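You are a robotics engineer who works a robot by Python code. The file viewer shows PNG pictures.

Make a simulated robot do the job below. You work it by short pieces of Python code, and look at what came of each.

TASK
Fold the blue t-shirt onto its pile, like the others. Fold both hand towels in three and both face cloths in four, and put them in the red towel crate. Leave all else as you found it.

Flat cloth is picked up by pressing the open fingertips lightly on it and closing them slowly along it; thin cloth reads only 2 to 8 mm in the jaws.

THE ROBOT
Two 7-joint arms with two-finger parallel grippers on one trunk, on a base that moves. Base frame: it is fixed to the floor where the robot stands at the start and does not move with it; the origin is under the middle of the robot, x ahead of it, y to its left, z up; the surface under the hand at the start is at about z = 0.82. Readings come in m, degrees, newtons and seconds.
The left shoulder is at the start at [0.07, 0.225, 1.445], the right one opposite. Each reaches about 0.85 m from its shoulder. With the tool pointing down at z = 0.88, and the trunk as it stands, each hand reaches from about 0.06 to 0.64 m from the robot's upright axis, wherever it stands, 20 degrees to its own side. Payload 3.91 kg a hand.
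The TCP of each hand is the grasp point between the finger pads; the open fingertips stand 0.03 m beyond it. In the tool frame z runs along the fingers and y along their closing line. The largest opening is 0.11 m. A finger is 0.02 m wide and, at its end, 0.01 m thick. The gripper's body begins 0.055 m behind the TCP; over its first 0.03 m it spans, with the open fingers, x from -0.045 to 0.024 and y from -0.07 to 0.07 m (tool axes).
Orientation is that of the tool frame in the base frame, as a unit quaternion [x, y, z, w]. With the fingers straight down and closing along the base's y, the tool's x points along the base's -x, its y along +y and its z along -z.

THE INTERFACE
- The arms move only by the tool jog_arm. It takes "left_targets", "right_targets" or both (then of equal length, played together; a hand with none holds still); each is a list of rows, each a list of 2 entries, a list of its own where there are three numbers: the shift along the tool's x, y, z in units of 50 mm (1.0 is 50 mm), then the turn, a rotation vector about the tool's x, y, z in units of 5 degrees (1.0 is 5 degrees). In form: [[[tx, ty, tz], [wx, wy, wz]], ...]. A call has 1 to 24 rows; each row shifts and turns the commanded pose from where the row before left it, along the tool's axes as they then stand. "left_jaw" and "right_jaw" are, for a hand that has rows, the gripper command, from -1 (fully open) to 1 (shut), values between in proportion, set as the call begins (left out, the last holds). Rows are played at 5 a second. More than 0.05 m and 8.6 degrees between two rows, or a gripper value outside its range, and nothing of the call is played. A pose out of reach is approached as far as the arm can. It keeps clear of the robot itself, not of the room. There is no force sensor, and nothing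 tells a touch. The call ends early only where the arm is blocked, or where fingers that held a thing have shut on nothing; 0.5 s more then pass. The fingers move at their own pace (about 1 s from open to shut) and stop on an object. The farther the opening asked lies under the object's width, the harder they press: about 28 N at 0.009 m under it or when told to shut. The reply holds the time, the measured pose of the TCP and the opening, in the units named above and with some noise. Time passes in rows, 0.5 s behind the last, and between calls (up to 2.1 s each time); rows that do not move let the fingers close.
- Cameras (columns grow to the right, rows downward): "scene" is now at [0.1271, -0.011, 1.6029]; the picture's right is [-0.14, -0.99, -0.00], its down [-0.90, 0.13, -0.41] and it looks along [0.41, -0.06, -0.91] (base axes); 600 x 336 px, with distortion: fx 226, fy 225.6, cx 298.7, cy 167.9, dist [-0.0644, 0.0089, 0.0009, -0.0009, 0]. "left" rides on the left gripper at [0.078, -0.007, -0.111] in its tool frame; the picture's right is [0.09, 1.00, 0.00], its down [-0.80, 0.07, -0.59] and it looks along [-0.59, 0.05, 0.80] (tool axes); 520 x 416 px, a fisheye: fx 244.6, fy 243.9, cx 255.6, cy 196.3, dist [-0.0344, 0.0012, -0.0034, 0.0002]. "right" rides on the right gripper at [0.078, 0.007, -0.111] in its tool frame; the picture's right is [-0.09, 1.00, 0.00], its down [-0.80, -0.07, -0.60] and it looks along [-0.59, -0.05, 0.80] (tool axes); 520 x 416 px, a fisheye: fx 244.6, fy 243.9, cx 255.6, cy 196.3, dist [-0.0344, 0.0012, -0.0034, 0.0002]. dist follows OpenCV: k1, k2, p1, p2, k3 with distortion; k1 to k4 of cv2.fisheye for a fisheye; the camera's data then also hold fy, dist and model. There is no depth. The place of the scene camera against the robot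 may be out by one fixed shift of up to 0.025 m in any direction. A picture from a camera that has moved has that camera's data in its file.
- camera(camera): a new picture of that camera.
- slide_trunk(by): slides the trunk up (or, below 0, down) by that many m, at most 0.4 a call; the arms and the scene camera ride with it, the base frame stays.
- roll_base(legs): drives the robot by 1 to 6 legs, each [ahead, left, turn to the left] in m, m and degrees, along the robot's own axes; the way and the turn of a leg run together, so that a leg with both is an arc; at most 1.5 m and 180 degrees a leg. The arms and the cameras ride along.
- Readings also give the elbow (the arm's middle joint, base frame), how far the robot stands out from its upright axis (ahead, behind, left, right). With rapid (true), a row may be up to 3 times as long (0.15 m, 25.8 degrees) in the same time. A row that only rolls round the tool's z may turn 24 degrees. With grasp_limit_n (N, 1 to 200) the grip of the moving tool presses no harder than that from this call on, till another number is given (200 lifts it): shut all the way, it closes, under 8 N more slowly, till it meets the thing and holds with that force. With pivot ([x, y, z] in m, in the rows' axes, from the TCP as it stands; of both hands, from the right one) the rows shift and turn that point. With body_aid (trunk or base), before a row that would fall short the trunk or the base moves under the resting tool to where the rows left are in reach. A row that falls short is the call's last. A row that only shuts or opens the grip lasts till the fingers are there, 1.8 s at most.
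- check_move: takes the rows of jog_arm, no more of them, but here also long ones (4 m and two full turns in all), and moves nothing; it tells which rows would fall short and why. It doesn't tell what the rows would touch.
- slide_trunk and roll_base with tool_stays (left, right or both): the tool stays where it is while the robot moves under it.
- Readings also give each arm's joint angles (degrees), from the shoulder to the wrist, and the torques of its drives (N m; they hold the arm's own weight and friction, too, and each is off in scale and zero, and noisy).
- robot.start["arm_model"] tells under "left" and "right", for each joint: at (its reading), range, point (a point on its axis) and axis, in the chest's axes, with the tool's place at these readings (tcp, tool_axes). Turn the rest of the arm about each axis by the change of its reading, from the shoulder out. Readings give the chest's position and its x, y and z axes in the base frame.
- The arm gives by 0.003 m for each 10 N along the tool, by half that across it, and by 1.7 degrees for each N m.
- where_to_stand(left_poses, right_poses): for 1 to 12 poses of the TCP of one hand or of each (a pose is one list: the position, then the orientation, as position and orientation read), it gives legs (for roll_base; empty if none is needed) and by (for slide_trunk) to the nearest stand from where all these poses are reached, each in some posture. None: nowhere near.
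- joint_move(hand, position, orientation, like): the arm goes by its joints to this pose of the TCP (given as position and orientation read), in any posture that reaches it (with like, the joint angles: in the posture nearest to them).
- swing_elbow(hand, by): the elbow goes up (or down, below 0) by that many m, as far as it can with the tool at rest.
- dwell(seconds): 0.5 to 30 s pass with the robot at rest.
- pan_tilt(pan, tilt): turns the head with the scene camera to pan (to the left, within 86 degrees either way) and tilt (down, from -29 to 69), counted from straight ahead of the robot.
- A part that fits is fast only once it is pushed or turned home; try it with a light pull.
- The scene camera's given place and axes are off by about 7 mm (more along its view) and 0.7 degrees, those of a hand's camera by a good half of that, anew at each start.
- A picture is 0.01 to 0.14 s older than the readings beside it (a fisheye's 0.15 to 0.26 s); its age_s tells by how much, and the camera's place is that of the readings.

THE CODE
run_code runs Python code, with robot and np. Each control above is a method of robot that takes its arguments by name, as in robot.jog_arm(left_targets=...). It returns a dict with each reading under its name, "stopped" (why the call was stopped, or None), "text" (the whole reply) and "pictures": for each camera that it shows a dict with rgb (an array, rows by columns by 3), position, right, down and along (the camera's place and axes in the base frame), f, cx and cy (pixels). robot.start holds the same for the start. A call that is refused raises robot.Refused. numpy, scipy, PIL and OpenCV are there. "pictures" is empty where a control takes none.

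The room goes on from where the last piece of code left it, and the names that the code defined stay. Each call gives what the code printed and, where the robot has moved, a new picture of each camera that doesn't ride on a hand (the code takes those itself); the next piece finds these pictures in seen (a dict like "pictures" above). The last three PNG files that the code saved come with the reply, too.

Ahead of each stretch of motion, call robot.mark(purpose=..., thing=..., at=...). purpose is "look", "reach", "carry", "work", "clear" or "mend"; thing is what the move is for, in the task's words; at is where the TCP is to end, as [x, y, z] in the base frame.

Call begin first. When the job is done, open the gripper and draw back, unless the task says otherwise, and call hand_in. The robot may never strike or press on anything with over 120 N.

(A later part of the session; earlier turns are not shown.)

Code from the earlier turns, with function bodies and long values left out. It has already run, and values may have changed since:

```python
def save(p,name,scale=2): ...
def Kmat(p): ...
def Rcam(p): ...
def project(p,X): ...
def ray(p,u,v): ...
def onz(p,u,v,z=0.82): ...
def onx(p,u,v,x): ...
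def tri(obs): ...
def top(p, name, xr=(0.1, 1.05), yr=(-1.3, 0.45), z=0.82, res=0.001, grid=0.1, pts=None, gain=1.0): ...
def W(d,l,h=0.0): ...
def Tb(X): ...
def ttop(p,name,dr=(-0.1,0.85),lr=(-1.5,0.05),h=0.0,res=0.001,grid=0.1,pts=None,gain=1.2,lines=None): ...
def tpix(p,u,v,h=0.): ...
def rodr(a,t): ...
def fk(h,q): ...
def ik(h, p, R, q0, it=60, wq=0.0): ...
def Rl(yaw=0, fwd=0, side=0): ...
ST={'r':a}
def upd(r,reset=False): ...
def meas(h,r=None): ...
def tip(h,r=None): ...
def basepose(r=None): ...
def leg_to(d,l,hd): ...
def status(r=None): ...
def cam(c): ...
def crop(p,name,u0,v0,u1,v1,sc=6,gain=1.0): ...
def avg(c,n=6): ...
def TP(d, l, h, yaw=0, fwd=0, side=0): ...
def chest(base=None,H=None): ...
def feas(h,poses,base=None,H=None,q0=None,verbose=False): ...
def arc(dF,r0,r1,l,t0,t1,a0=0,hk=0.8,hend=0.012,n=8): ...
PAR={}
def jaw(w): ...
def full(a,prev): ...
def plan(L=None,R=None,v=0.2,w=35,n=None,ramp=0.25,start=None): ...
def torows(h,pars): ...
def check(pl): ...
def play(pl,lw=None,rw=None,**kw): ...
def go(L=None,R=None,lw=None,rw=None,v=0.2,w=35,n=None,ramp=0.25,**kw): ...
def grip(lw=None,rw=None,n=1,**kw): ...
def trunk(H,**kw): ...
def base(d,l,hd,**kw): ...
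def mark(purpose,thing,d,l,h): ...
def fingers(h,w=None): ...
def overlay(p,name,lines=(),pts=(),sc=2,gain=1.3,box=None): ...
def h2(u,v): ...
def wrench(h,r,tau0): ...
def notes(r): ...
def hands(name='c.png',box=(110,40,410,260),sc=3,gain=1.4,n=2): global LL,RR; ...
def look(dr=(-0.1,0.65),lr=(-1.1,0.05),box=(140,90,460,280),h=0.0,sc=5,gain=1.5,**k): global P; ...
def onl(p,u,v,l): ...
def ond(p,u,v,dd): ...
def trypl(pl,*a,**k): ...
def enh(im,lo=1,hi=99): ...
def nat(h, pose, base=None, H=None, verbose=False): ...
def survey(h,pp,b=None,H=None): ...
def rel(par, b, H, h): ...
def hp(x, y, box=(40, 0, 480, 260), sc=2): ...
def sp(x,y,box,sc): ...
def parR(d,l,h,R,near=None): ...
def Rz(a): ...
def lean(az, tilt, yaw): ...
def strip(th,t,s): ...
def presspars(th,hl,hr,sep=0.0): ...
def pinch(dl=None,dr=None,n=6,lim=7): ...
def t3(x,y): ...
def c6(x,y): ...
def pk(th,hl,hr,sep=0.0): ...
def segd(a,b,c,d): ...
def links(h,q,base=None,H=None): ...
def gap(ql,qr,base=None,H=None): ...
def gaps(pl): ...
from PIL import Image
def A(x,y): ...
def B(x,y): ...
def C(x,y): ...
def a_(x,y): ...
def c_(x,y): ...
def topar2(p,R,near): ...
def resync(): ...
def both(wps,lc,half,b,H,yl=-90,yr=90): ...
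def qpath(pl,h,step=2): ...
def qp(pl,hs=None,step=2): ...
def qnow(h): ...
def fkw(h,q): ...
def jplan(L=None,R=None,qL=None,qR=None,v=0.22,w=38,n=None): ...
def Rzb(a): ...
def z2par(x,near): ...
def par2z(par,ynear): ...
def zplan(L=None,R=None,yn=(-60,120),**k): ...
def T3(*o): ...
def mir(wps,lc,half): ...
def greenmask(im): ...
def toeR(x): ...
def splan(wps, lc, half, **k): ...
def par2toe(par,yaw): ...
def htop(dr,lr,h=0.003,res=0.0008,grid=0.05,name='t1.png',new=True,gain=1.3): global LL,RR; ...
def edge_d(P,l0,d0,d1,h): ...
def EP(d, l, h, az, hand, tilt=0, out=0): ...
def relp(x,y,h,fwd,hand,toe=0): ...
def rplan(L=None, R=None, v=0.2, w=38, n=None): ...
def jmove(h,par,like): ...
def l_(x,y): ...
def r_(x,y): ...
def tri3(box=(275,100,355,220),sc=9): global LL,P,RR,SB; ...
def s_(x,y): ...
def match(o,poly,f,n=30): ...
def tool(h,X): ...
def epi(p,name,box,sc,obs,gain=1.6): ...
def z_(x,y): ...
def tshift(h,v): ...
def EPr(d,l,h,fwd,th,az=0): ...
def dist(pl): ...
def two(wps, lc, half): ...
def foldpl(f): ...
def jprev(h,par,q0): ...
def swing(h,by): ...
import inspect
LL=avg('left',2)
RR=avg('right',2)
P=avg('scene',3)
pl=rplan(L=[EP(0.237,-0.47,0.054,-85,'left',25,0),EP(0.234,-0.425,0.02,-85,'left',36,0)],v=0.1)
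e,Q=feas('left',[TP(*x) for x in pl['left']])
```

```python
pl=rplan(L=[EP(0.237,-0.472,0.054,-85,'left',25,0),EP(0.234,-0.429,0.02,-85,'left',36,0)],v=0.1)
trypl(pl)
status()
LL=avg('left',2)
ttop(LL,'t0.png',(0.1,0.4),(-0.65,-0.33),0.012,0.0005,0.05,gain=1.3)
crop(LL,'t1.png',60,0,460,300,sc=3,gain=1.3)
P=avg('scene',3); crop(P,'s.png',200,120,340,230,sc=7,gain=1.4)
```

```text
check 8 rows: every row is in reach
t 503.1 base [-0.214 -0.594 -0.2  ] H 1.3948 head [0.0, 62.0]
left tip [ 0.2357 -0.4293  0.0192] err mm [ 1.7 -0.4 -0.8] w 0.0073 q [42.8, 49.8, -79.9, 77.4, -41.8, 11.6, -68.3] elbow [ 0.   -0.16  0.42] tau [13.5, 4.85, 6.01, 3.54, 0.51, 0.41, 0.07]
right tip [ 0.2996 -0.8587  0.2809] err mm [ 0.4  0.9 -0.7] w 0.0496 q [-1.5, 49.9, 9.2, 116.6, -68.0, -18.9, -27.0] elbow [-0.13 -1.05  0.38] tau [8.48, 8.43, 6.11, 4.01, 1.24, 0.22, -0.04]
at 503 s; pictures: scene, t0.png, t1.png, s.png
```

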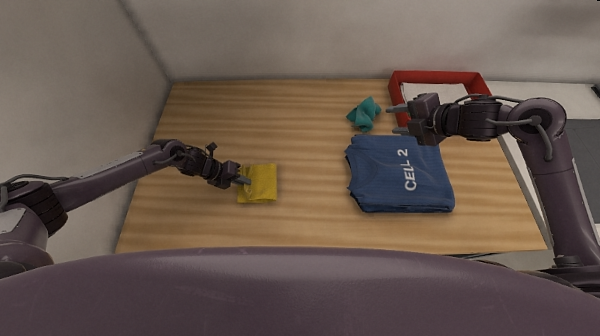

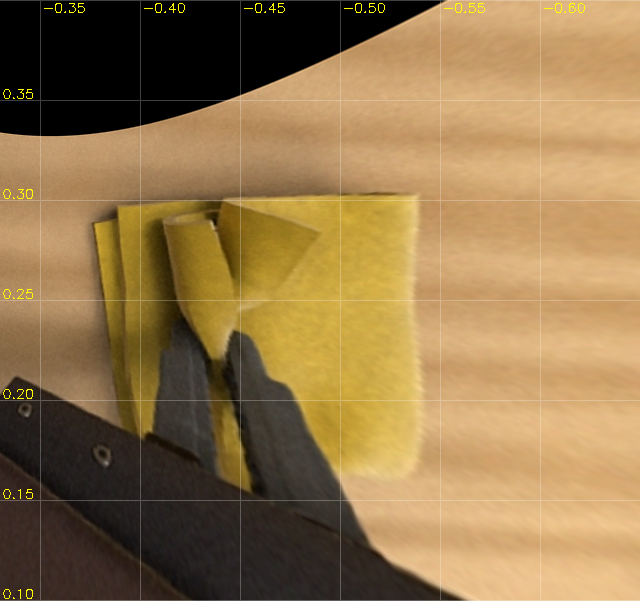

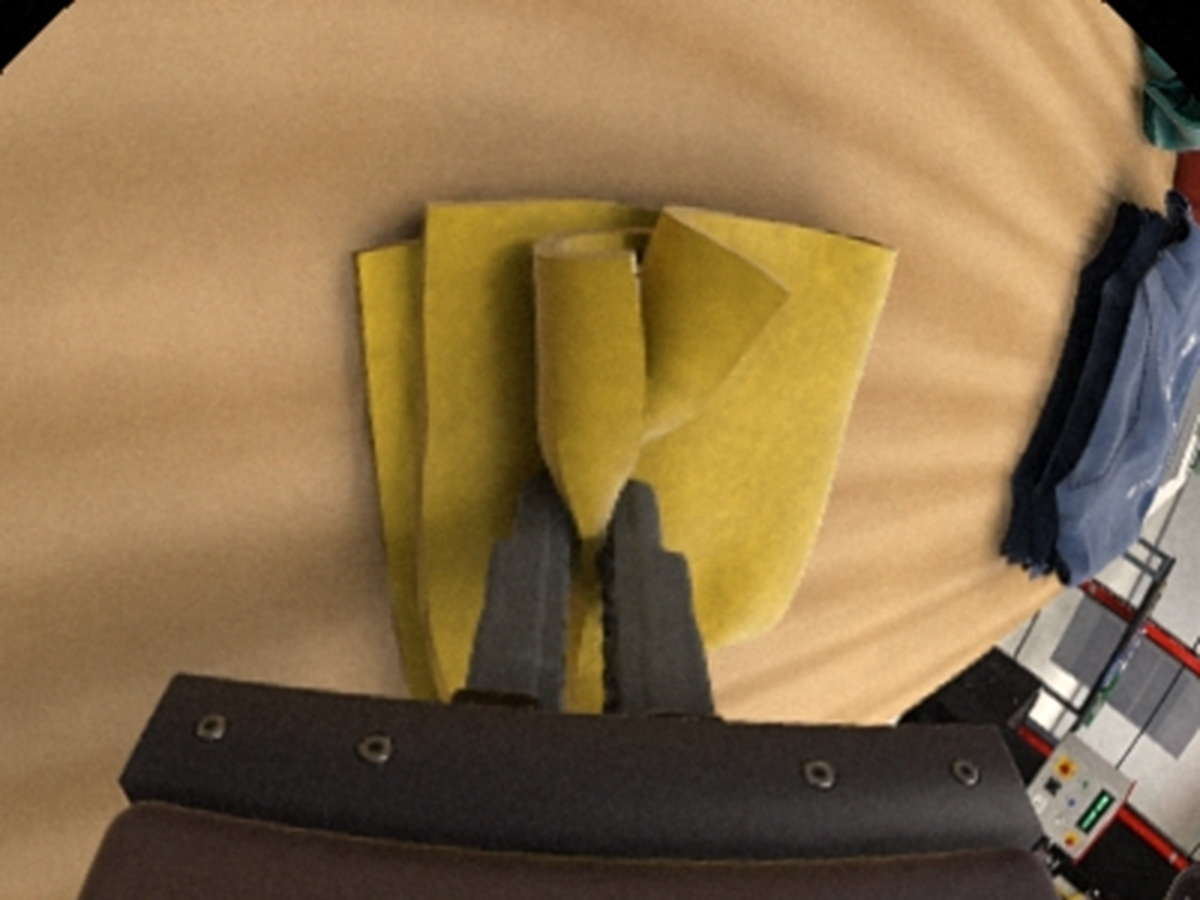

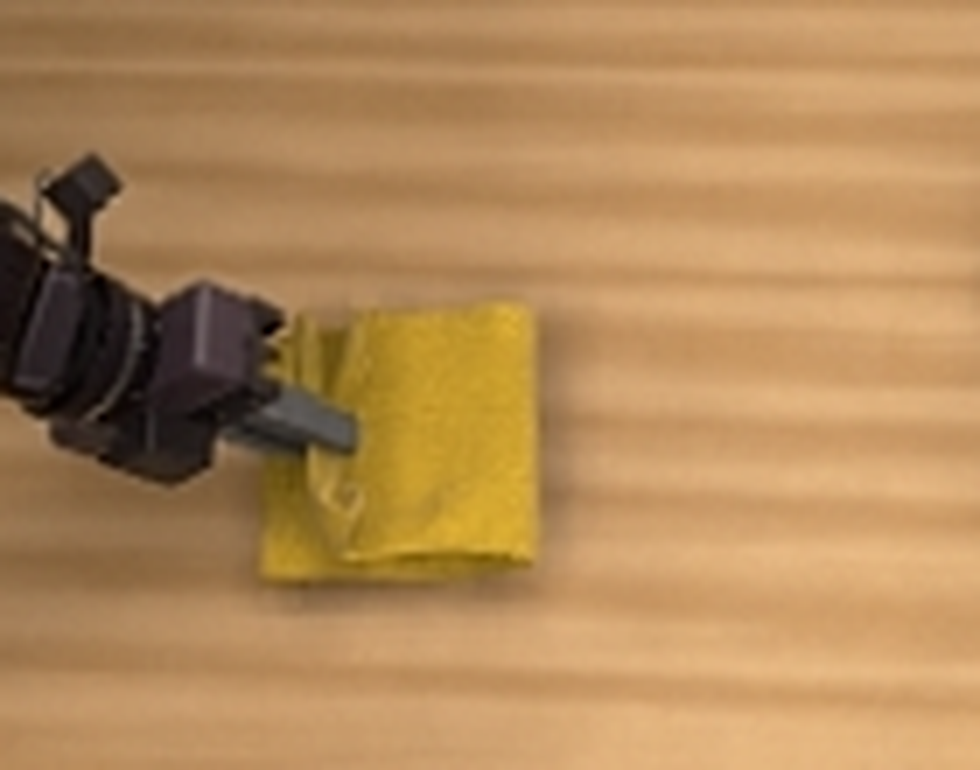

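```python
mark('clear','yellow face cloth',0.225,-0.375,0.08)
a=EP(0.234,-0.429,0.023,-85,'left',36,0)
pl={'left':np.array([PAR['left']+(a-PAR['left'])*u for u in (0.3,0.6,1,1)])}
play(pl,0.024)
pl=rplan(L=[EP(0.232,-0.405,0.023,-85,'left',34,0),EP(0.230,-0.382,0.028,-85,'left',30,0),EP(0.222,-0.375,0.08,-75,'left',20,0)],v=0.08)
trypl(pl)
status()
LL=avg('left',2)
ttop(LL,'t0.png',(0.1,0.4),(-0.65,-0.33),0.012,0.0005,0.05,gain=1.3)
crop(LL,'t1.png',60,0,460,300,sc=3,gain=1.3)
P=avg('scene',3); crop(P,'s.png',200,120,340,230,sc=7,gain=1.4)
```

```text
check 8 rows: every row is in reach
t 506.7 base [-0.214 -0.594 -0.2  ] H 1.3948 head [0.0, 62.0]
left tip [ 0.2241 -0.3753  0.0796] err mm [ 2.1 -0.3 -0.4] w 0.0244 q [47.5, 60.7, -77.1, 96.6, -52.7, -7.2, -49.8] elbow [-0.02 -0.12  0.47] tau [13.46, 4.71, 6.85, 4.0, 0.43, 0.19, 0.05]
right tip [ 0.2995 -0.8589  0.2809] err mm [ 0.4  0.8 -0.7] w 0.0496 q [-1.4, 49.9, 9.2, 116.5, -68.0, -18.9, -27.0] elbow [-0.13 -1.05  0.38] tau [8.94, 8.61, 6.16, 3.88, 1.26, 0.24, -0.04]
at 507 s; pictures: scene, t0.png, t1.png, s.png
```

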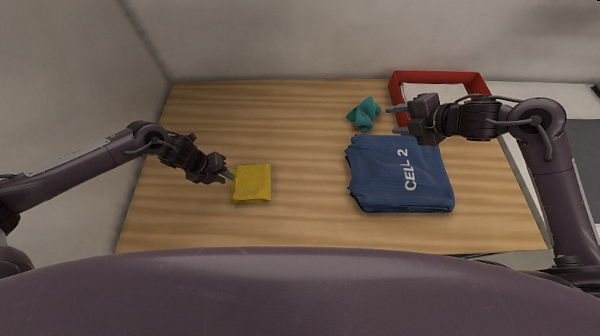

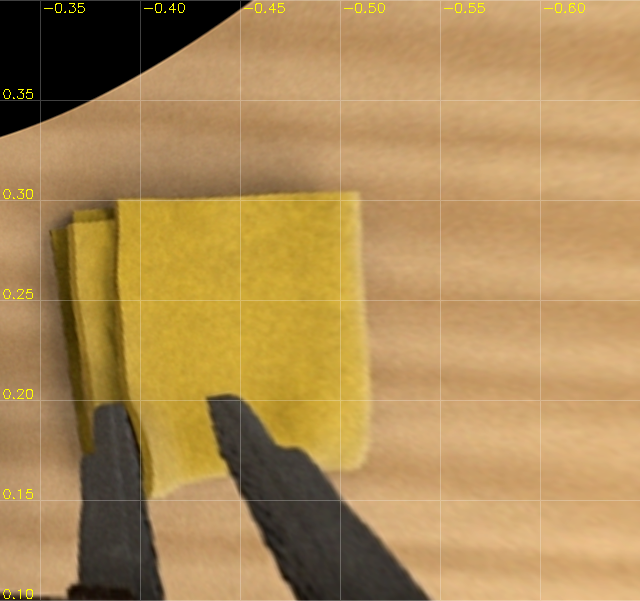

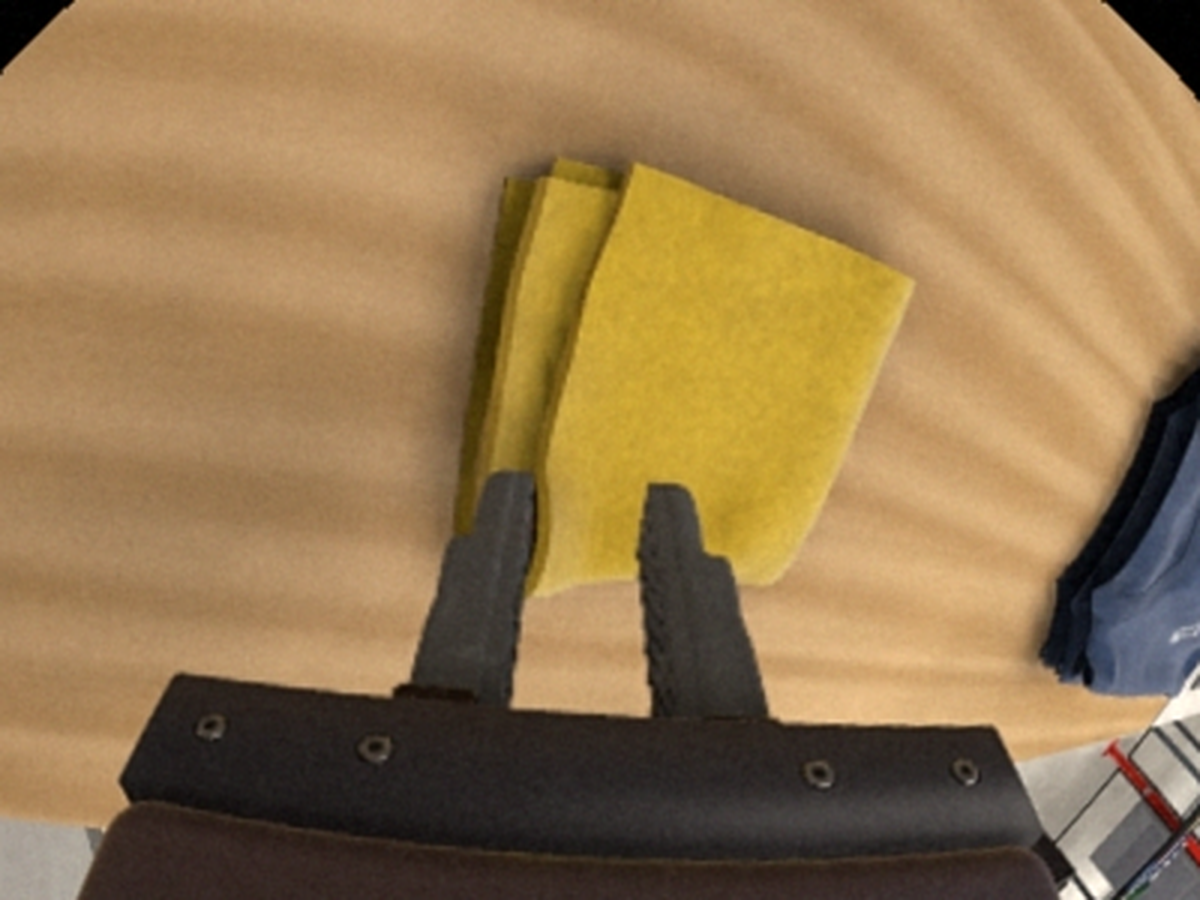

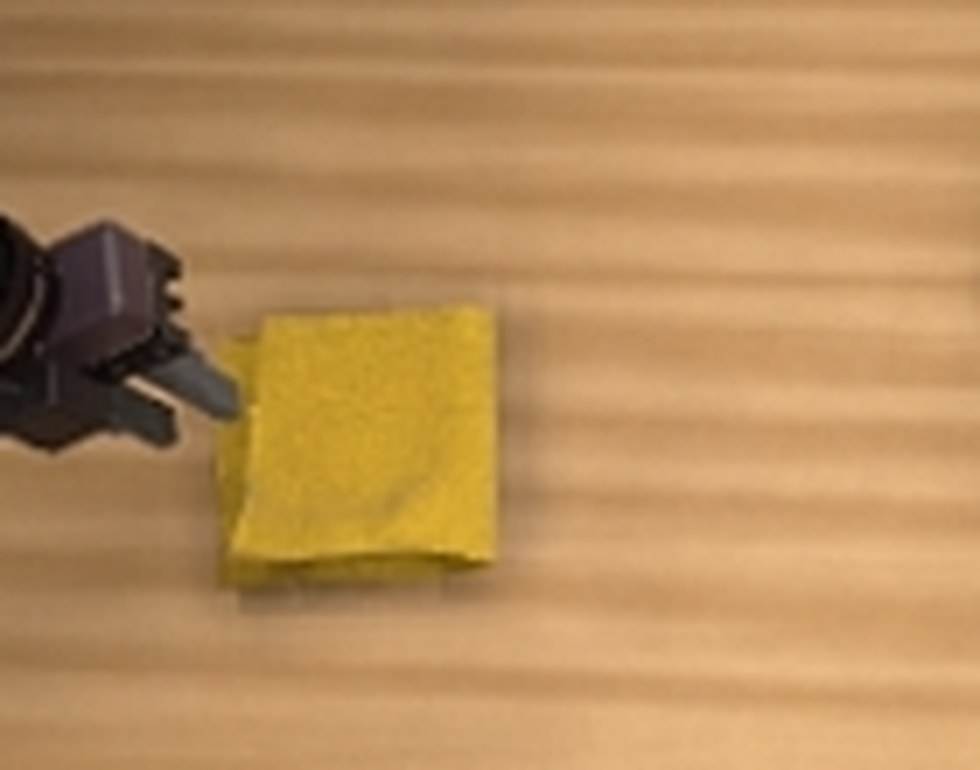

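```python
mark('reach','yellow face cloth',0.183,-0.445,0.004)
pl=rplan(L=[EP(0.20,-0.41,0.085,-35,'left',12,3),EP(0.183,-0.445,0.05,3,'left',7,0)],v=0.15,w=42)
qp(pl)
trypl(pl,0.055)
status()
LL=avg('left',2)
ttop(LL,'t0.png',(0.08,0.38),(-0.6,-0.3),0.006,0.0005,0.05,gain=1.3)
crop(LL,'t1.png',60,0,460,300,sc=3,gain=1.3)
P=avg('scene',3); crop(P,'s.png',200,120,340,230,sc=7,gain=1.4)
```

```text
left maxerr 0.0006
  q3 [-76 -75 -74 -73 -73 -73] -72
  q4 [ 99 103 105 106 103  99] 98
  q5 [-53 -54 -58 -62 -66 -69] -69
  q6 [-10 -17 -25 -33 -39 -43] -42
  q7 [-43 -26  -6  14  32  46] 45
check 11 rows: every row is in reach
t 509.4 base [-0.214 -0.594 -0.2  ] H 1.3951 head [0.0, 62.0]
left tip [ 0.1852 -0.4457  0.0488] err mm [ 2.1 -0.7 -1.2] w 0.0554 q [40.2, 41.9, -73.3, 99.2, -68.3, -42.9, 45.4] elbow [ 0.02 -0.19  0.4 ] tau [13.94, 1.83, 6.22, 5.48, 0.21, -0.01, 0.06]
right tip [ 0.2997 -0.8594  0.2808] err mm [ 0.5  0.2 -0.8] w 0.0496 q [-1.5, 49.9, 9.2, 116.5, -67.9, -18.9, -27.0] elbow [-0.13 -1.05  0.38] tau [7.94, 8.31, 6.34, 4.01, 1.3, 0.31, -0.07]
at 509 s; pictures: scene, t0.png, t1.png, s.png
```

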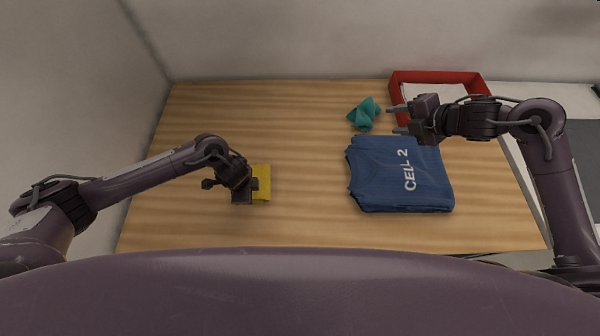

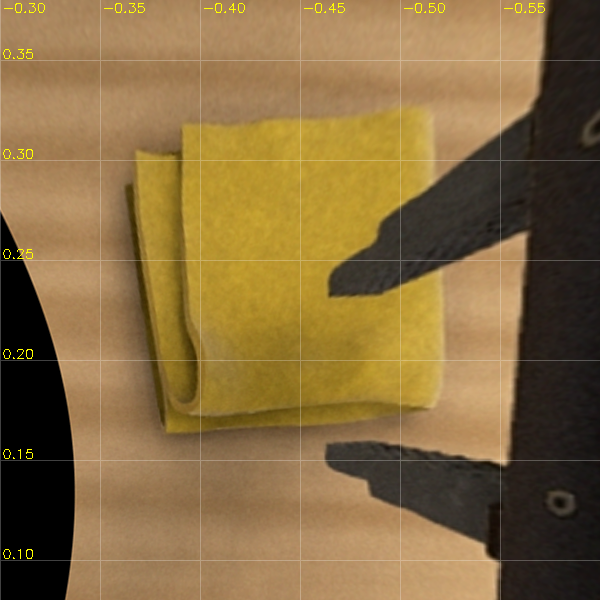

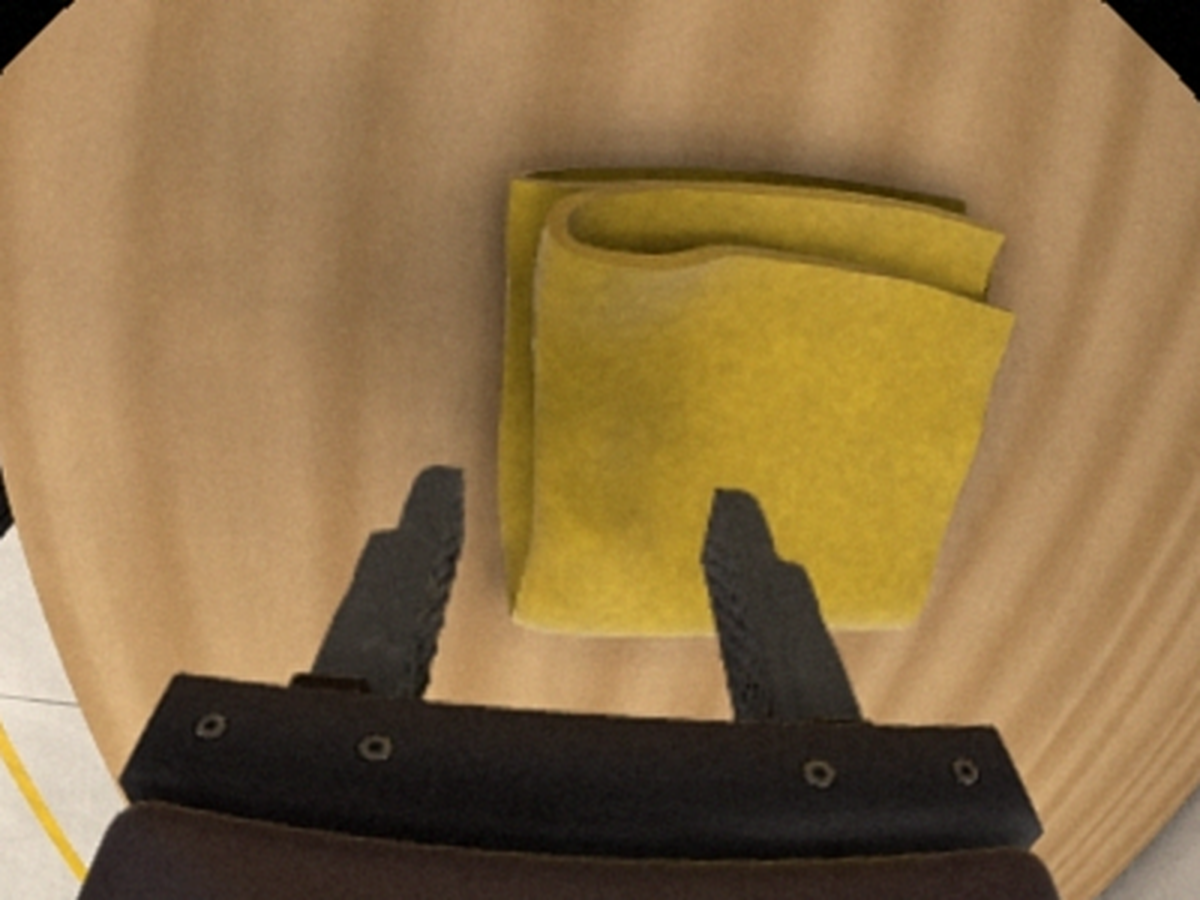

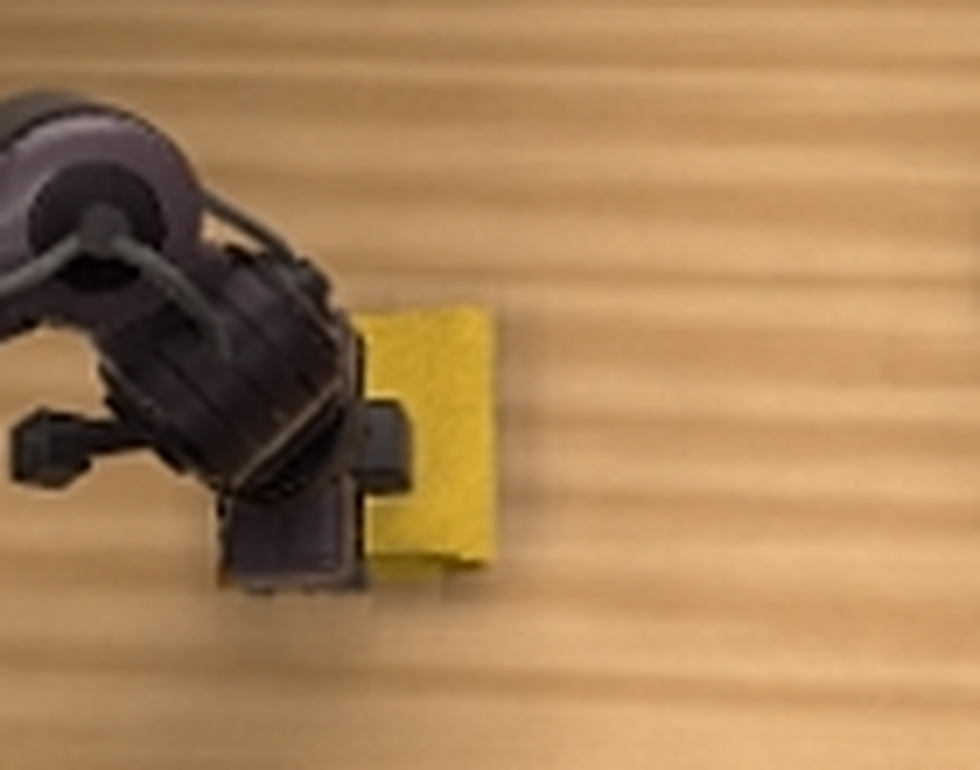

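```python
pl=rplan(L=[EP(0.185,-0.445,0.025,4,'left',8,0),EP(0.186,-0.445,0.0042,4,'left',8,0)],v=0.06)
if trypl(pl):
    pinch((0.015,0.001,0.001),None)
    grip(0,None,grasp_limit_n=30)
status()
LL=avg('left',2); crop(LL,'t1.png',60,0,460,300,sc=3,gain=1.3)
```

```text
check 5 rows: every row is in reach
t 517.9 base [-0.214 -0.594 -0.2  ] H 1.3952 head [0.0, 62.0]
left tip [ 0.2037 -0.4465  0.0087] err mm [ 2.6 -2.5  3.5] w 0.0118 q [38.8, 38.7, -75.2, 90.0, -58.6, -42.5, 36.7] elbow [ 0.02 -0.2   0.39] tau [10.58, 1.55, 3.84, 2.52, 0.25, 0.05, 0.03]
right tip [ 0.2989 -0.8598  0.2811] err mm [-0.3 -0.2 -0.5] w 0.0496 q [-1.3, 49.9, 9.0, 116.3, -67.9, -18.9, -27.1] elbow [-0.13 -1.05  0.38] tau [8.21, 8.33, 6.23, 4.04, 1.27, 0.27, -0.05]
at 518 s; pictures: scene, t1.png
```

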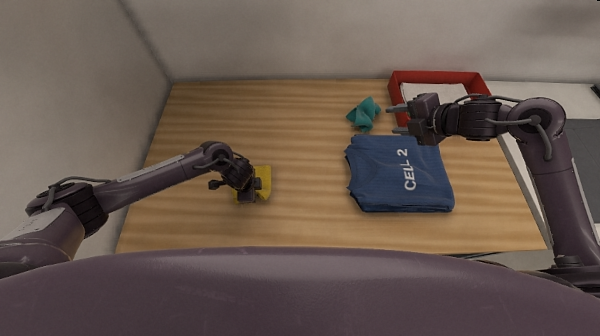

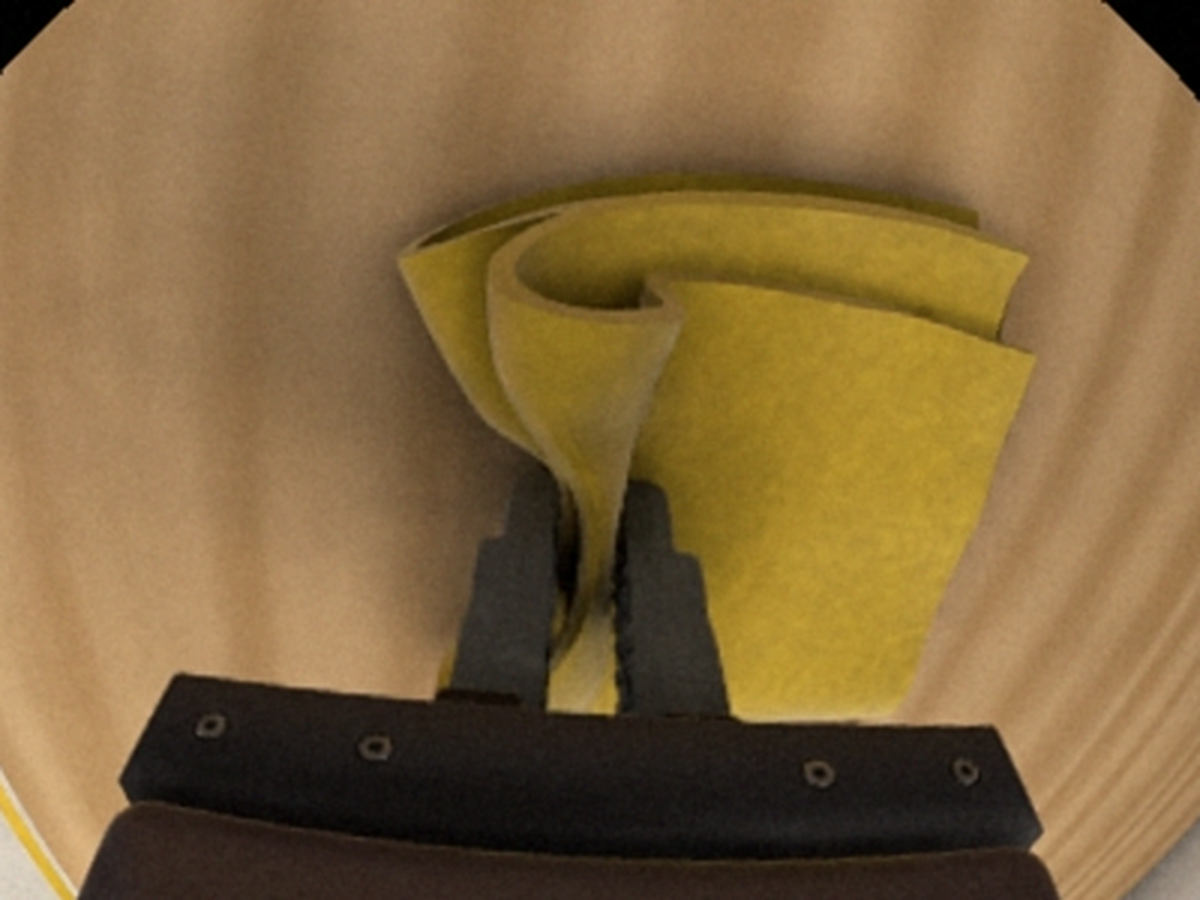

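```python
mark('carry','yellow face cloth',0.60,-1.155,0.05)
pl=rplan(L=[EP(0.222,-0.447,0.06,4,'left',14,2),EP(0.25,-0.47,0.14,2,'left',24,6),EP(0.28,-0.51,0.25,0,'left',35,10)],v=0.13)
qp(pl)
trypl(pl)
status()
LL=avg('left',2); crop(LL,'t1.png',60,0,460,300,sc=3,gain=1.3)
P=avg('scene',3); crop(P,'s.png',200,70,340,210,sc=6,gain=1.4)
```

```text
left maxerr 0.0002
  q3 [-75 -73 -71 -70 -67 -65 -64] -63
  q4 [ 92  98 105 111 115 118 120] 120
  q5 [-58 -60 -60 -60 -63 -66 -68] -68
  q6 [-43 -45 -46 -48 -49 -49 -50] -49
  q7 [37 39 40 40 43 45 48] 47
check 13 rows: every row is in reach
t 521.0 base [-0.214 -0.594 -0.2  ] H 1.3944 head [0.0, 62.0]
left tip [ 0.2819 -0.5114  0.2488] err mm [ 2.  -1.5 -1.1] w 0.0112 q [52.5, 45.1, -64.6, 120.5, -69.4, -49.8, 49.1] elbow [ 0.04 -0.17  0.44] tau [14.27, 0.44, 7.31, 3.95, 0.96, -0.39, -0.09]
right tip [ 0.2997 -0.8595  0.2809] err mm [ 0.5  0.1 -0.7] w 0.0496 q [-1.4, 50.0, 9.3, 116.6, -68.0, -18.9, -26.9] elbow [-0.13 -1.05  0.38] tau [8.25, 8.58, 6.04, 4.07, 1.22, 0.28, -0.07]
at 522 s; pictures: scene, t1.png, s.png
```

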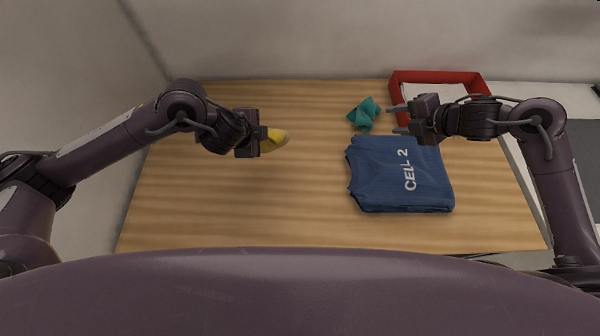

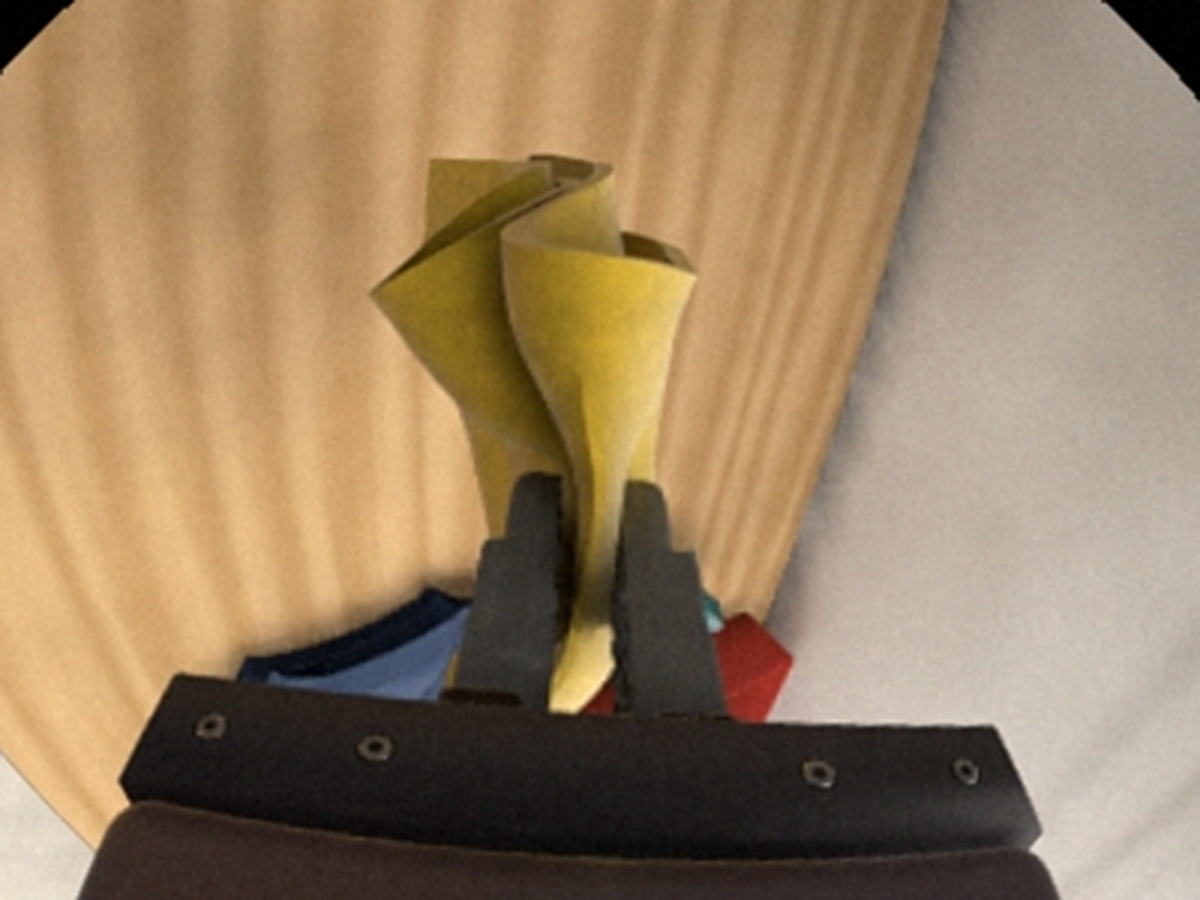

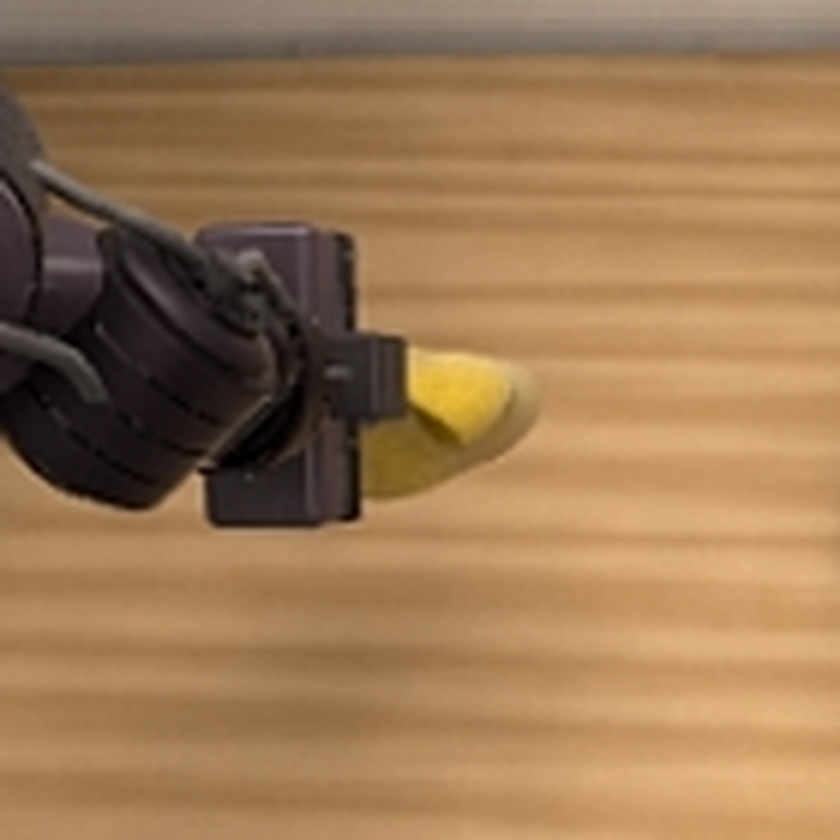

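```python
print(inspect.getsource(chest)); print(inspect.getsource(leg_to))
wp=[EP(0.50,-1.11,0.22,-3,'left',42,10),EP(0.64,-1.15,0.18,0,'left',48,8),EP(0.69,-1.155,0.135,0,'left',48,6),EP(0.66,-1.155,0.098,0,'left',42,4),EP(0.63,-1.155,0.066,0,'left',34,2),EP(0.607,-1.155,0.045,0,'left',27,0)]
for b in ((-0.125,-1.12,-6),(-0.125,-1.12,-15),(-0.125,-1.08,-15)):
  for H in (1.25,1.29,1.33):
    e,Q=feas('left',[TP(*x) for x in wp],base=b,H=H); print(b,H,e.round(3),Q[2].round(),Q[-1].round())
print(ST['r']['text'])
```

```text
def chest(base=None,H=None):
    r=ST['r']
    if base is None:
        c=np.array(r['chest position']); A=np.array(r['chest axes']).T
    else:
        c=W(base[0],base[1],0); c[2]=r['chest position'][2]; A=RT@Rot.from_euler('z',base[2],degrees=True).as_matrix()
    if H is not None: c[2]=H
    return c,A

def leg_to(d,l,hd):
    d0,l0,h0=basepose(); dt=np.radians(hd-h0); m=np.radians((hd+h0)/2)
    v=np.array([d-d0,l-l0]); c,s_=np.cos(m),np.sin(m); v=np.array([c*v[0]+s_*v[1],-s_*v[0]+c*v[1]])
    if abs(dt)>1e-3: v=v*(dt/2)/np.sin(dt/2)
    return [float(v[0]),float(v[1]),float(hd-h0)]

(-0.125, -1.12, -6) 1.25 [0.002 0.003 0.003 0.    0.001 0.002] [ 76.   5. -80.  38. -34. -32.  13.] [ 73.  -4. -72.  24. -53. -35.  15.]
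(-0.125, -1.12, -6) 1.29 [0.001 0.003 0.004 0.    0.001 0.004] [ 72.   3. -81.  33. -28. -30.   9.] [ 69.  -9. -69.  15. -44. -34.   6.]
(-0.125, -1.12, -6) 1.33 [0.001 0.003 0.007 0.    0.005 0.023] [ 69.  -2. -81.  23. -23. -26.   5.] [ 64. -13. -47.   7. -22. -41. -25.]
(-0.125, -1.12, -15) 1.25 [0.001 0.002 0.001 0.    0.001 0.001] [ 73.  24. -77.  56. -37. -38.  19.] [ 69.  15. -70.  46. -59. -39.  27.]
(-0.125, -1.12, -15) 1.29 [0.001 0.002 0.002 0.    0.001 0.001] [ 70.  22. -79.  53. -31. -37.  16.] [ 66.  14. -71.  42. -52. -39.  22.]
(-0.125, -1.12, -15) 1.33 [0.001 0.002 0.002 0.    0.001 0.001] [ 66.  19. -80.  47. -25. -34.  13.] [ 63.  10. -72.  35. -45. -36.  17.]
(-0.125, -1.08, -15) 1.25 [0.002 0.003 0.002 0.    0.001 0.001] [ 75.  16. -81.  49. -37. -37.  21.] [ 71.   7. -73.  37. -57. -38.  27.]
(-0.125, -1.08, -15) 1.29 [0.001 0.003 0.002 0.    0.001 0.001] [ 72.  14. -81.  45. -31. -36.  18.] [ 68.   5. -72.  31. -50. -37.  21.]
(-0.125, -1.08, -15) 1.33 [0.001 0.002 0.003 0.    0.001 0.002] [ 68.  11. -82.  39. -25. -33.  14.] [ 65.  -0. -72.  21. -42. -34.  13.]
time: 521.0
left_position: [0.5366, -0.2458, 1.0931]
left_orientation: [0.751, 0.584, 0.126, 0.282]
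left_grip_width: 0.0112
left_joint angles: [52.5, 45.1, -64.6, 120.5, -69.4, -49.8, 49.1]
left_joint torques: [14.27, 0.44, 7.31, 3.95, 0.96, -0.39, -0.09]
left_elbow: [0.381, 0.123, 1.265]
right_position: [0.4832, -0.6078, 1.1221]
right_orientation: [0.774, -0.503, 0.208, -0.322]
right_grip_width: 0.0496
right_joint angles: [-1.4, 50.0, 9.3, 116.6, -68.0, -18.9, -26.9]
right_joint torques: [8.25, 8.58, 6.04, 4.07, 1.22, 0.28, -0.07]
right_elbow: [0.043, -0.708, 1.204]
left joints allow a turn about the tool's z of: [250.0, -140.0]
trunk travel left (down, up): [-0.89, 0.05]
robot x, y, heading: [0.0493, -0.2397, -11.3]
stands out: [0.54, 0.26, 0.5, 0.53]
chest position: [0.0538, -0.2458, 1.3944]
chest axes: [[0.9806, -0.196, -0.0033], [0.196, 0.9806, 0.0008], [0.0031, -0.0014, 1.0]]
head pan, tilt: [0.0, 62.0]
at 522 s; pictures: none, as the robot has not moved
```

```python
base(-0.125,-1.115,-13)
trunk(1.305)
status()
look(dr=(0.3,0.8),lr=(-1.5,-0.7),box=(170,40,430,200),sc=5,h=0.03)
```

```text
t 526.8 base [ -0.122  -1.117 -12.5  ] H 1.305 head [0.0, 62.0]
left tip [ 0.3787 -1.1404  0.1602] err mm [0. 0. 0.] w 0.0112 q [52.1, 45.7, -64.4, 120.9, -68.4, -49.8, 48.1] elbow [ 0.21 -0.76  0.36] tau [13.7, 0.96, 6.8, 3.82, 0.81, -0.44, -0.17]
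right tip [ 0.3209 -1.4839  0.1928] err mm [0. 0. 0.] w 0.0496 q [-1.3, 50.1, 9.3, 116.7, -68.1, -18.9, -26.6] elbow [-0.14 -1.58  0.3 ] tau [8.01, 8.08, 5.82, 3.59, 1.39, 0.18, -0.11]
at 527 s; pictures: scene, t0.png, s.png
```

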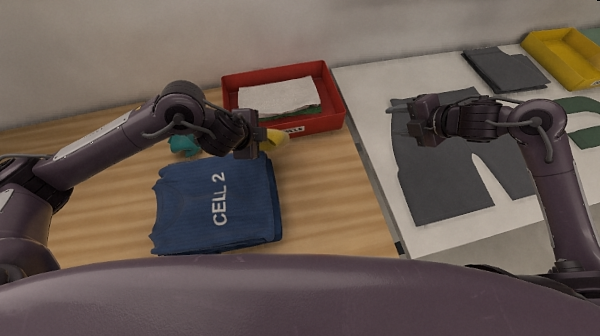

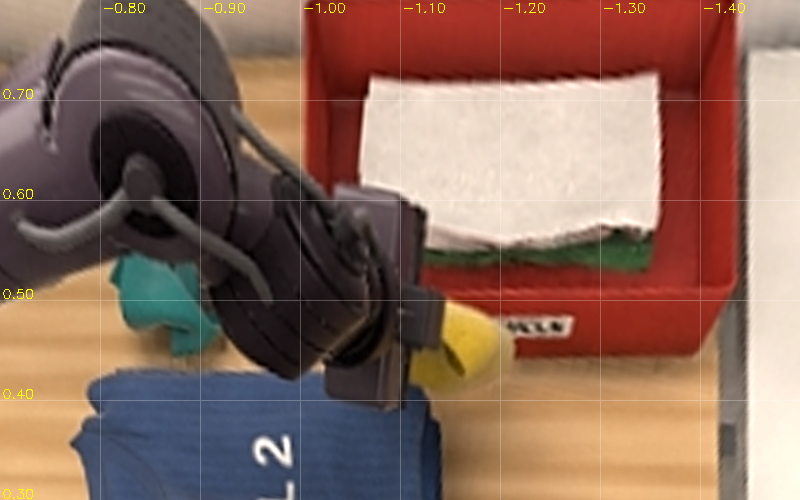

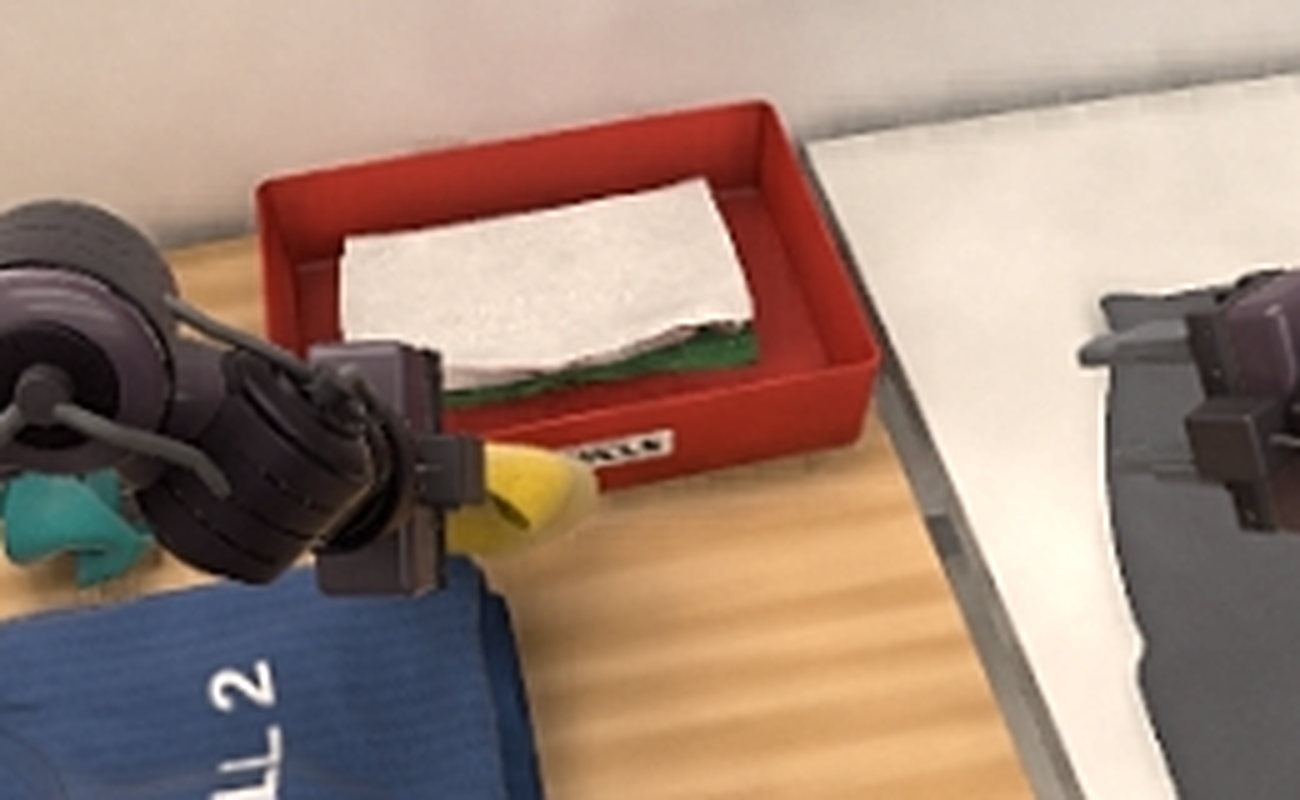

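```python
mark('carry','yellow face cloth',0.607,-1.152,0.048)
pl=rplan(L=[EP(0.43,-1.143,0.205,-10,'left',40,10),EP(0.56,-1.15,0.205,-6,'left',46,8),EP(0.68,-1.152,0.155,-3,'left',50,3)],v=0.18)
qp(pl)
trypl(pl)
status()
LL=avg('left',2); crop(LL,'t1.png',40,0,480,330,sc=3,gain=1.1)
P=avg('scene',3); crop(P,'s.png',190,30,360,160,sc=6,gain=1.2)
```

```text
left maxerr 0.0006
  q3 [-63 -62 -64 -68 -73 -78] -77
  q4 [119 114 102  89  73  57] 57
  q5 [-71 -69 -58 -48 -37 -29] -28
  q6 [-49 -50 -50 -48 -45 -41] -40
  q7 [50 46 35 25 17 12] 11
check 11 rows: every row is in reach
t 530.1 base [ -0.122  -1.117 -12.5  ] H 1.3059 head [0.0, 62.0]
left tip [ 0.6798 -1.1523  0.1546] err mm [-0.2 -0.3 -0.4] w 0.0112 q [66.8, 22.2, -75.3, 58.9, -28.3, -42.4, 9.7] elbow [ 0.27 -0.88  0.38] tau [22.84, -0.61, 7.14, 3.64, 1.61, -0.01, 0.1]
right tip [ 0.3208 -1.4834  0.1917] err mm [-0.1  0.5 -1.1] w 0.0496 q [-1.8, 49.9, 9.4, 116.9, -67.9, -19.0, -26.9] elbow [-0.14 -1.58  0.3 ] tau [8.95, 8.32, 5.78, 3.64, 1.26, 0.24, -0.07]
at 530 s; pictures: scene, t1.png, s.png
```

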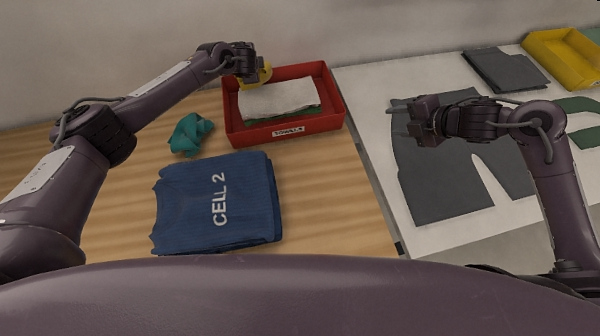

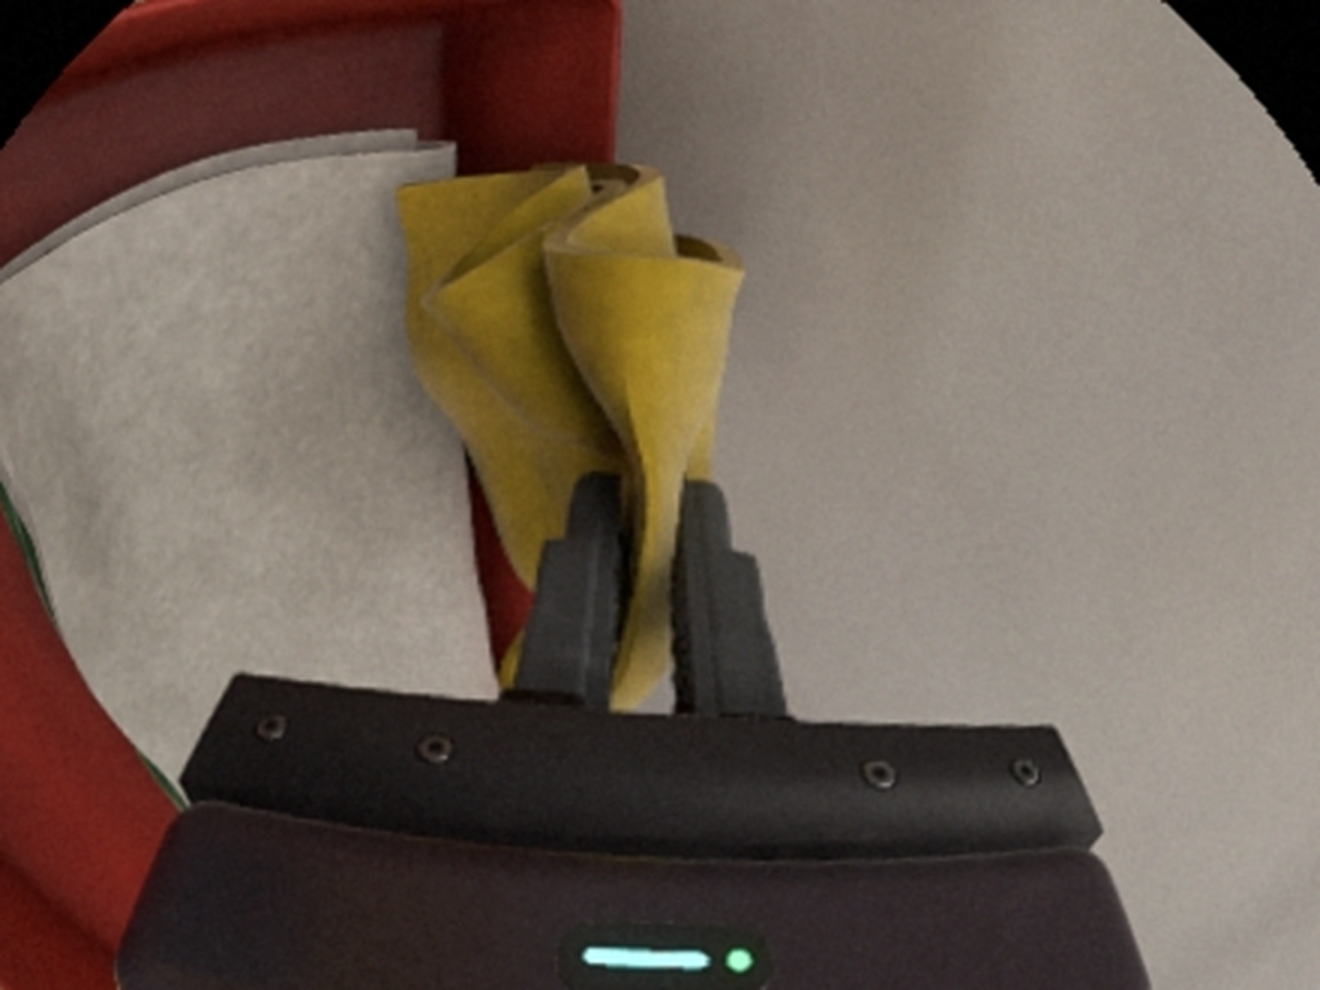

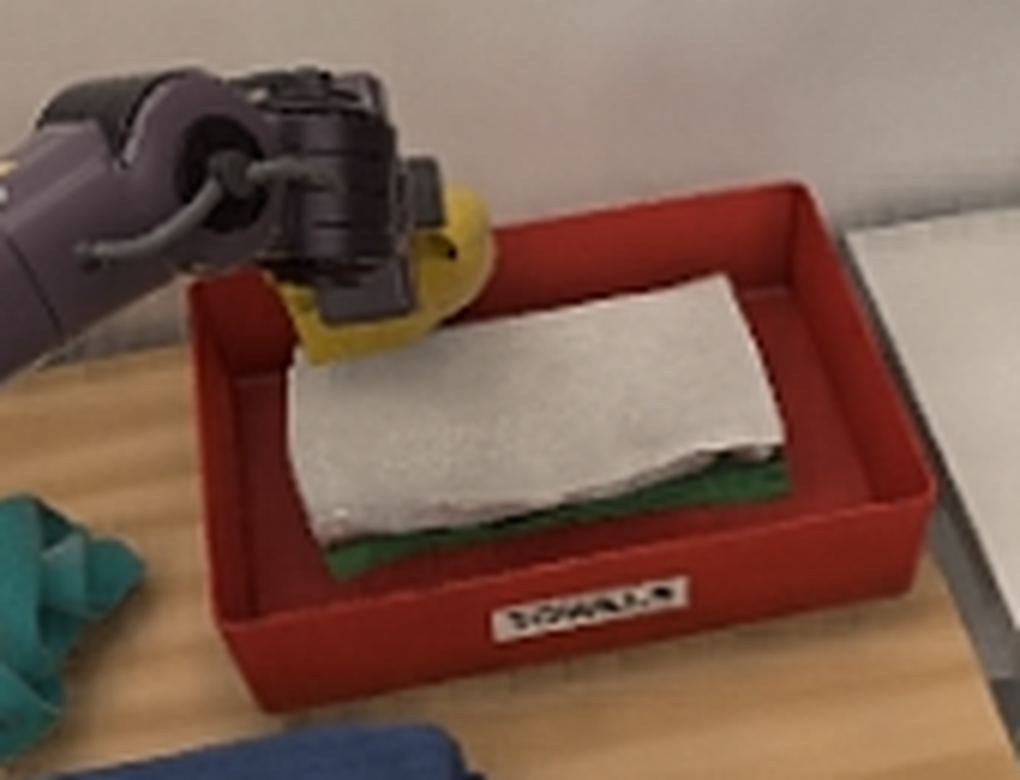

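```python
print(T3((LL,172.2,61.5),(P,240.8,90.3)))
print(T3((LL,191.5,47),(P,238.5,87.5)))
for h in (0.025,0.035): print(h,[tpix(LL,u,v,h).round(3) for u,v in ((191.5,47),(178,43),(40,93),(206,218))])
```

```text
(array([ 0.6756, -1.0864,  0.0617]), [[-6.1, -6.4], [1.4, -1.6]])
(array([ 0.7   , -1.0782,  0.0549]), [[-5.4, -5.7], [1.3, -1.5]])
0.025 [array([ 0.727, -1.088,  0.025]), array([ 0.711, -1.081,  0.025]), array([ 0.574, -1.086,  0.025]), array([ 0.727, -1.335,  0.025])]
0.035 [array([ 0.72 , -1.087,  0.035]), array([ 0.704, -1.08 ,  0.035]), array([ 0.574, -1.085,  0.035]), array([ 0.72 , -1.322,  0.035])]
at 530 s; pictures: none, as the robot has not moved
```

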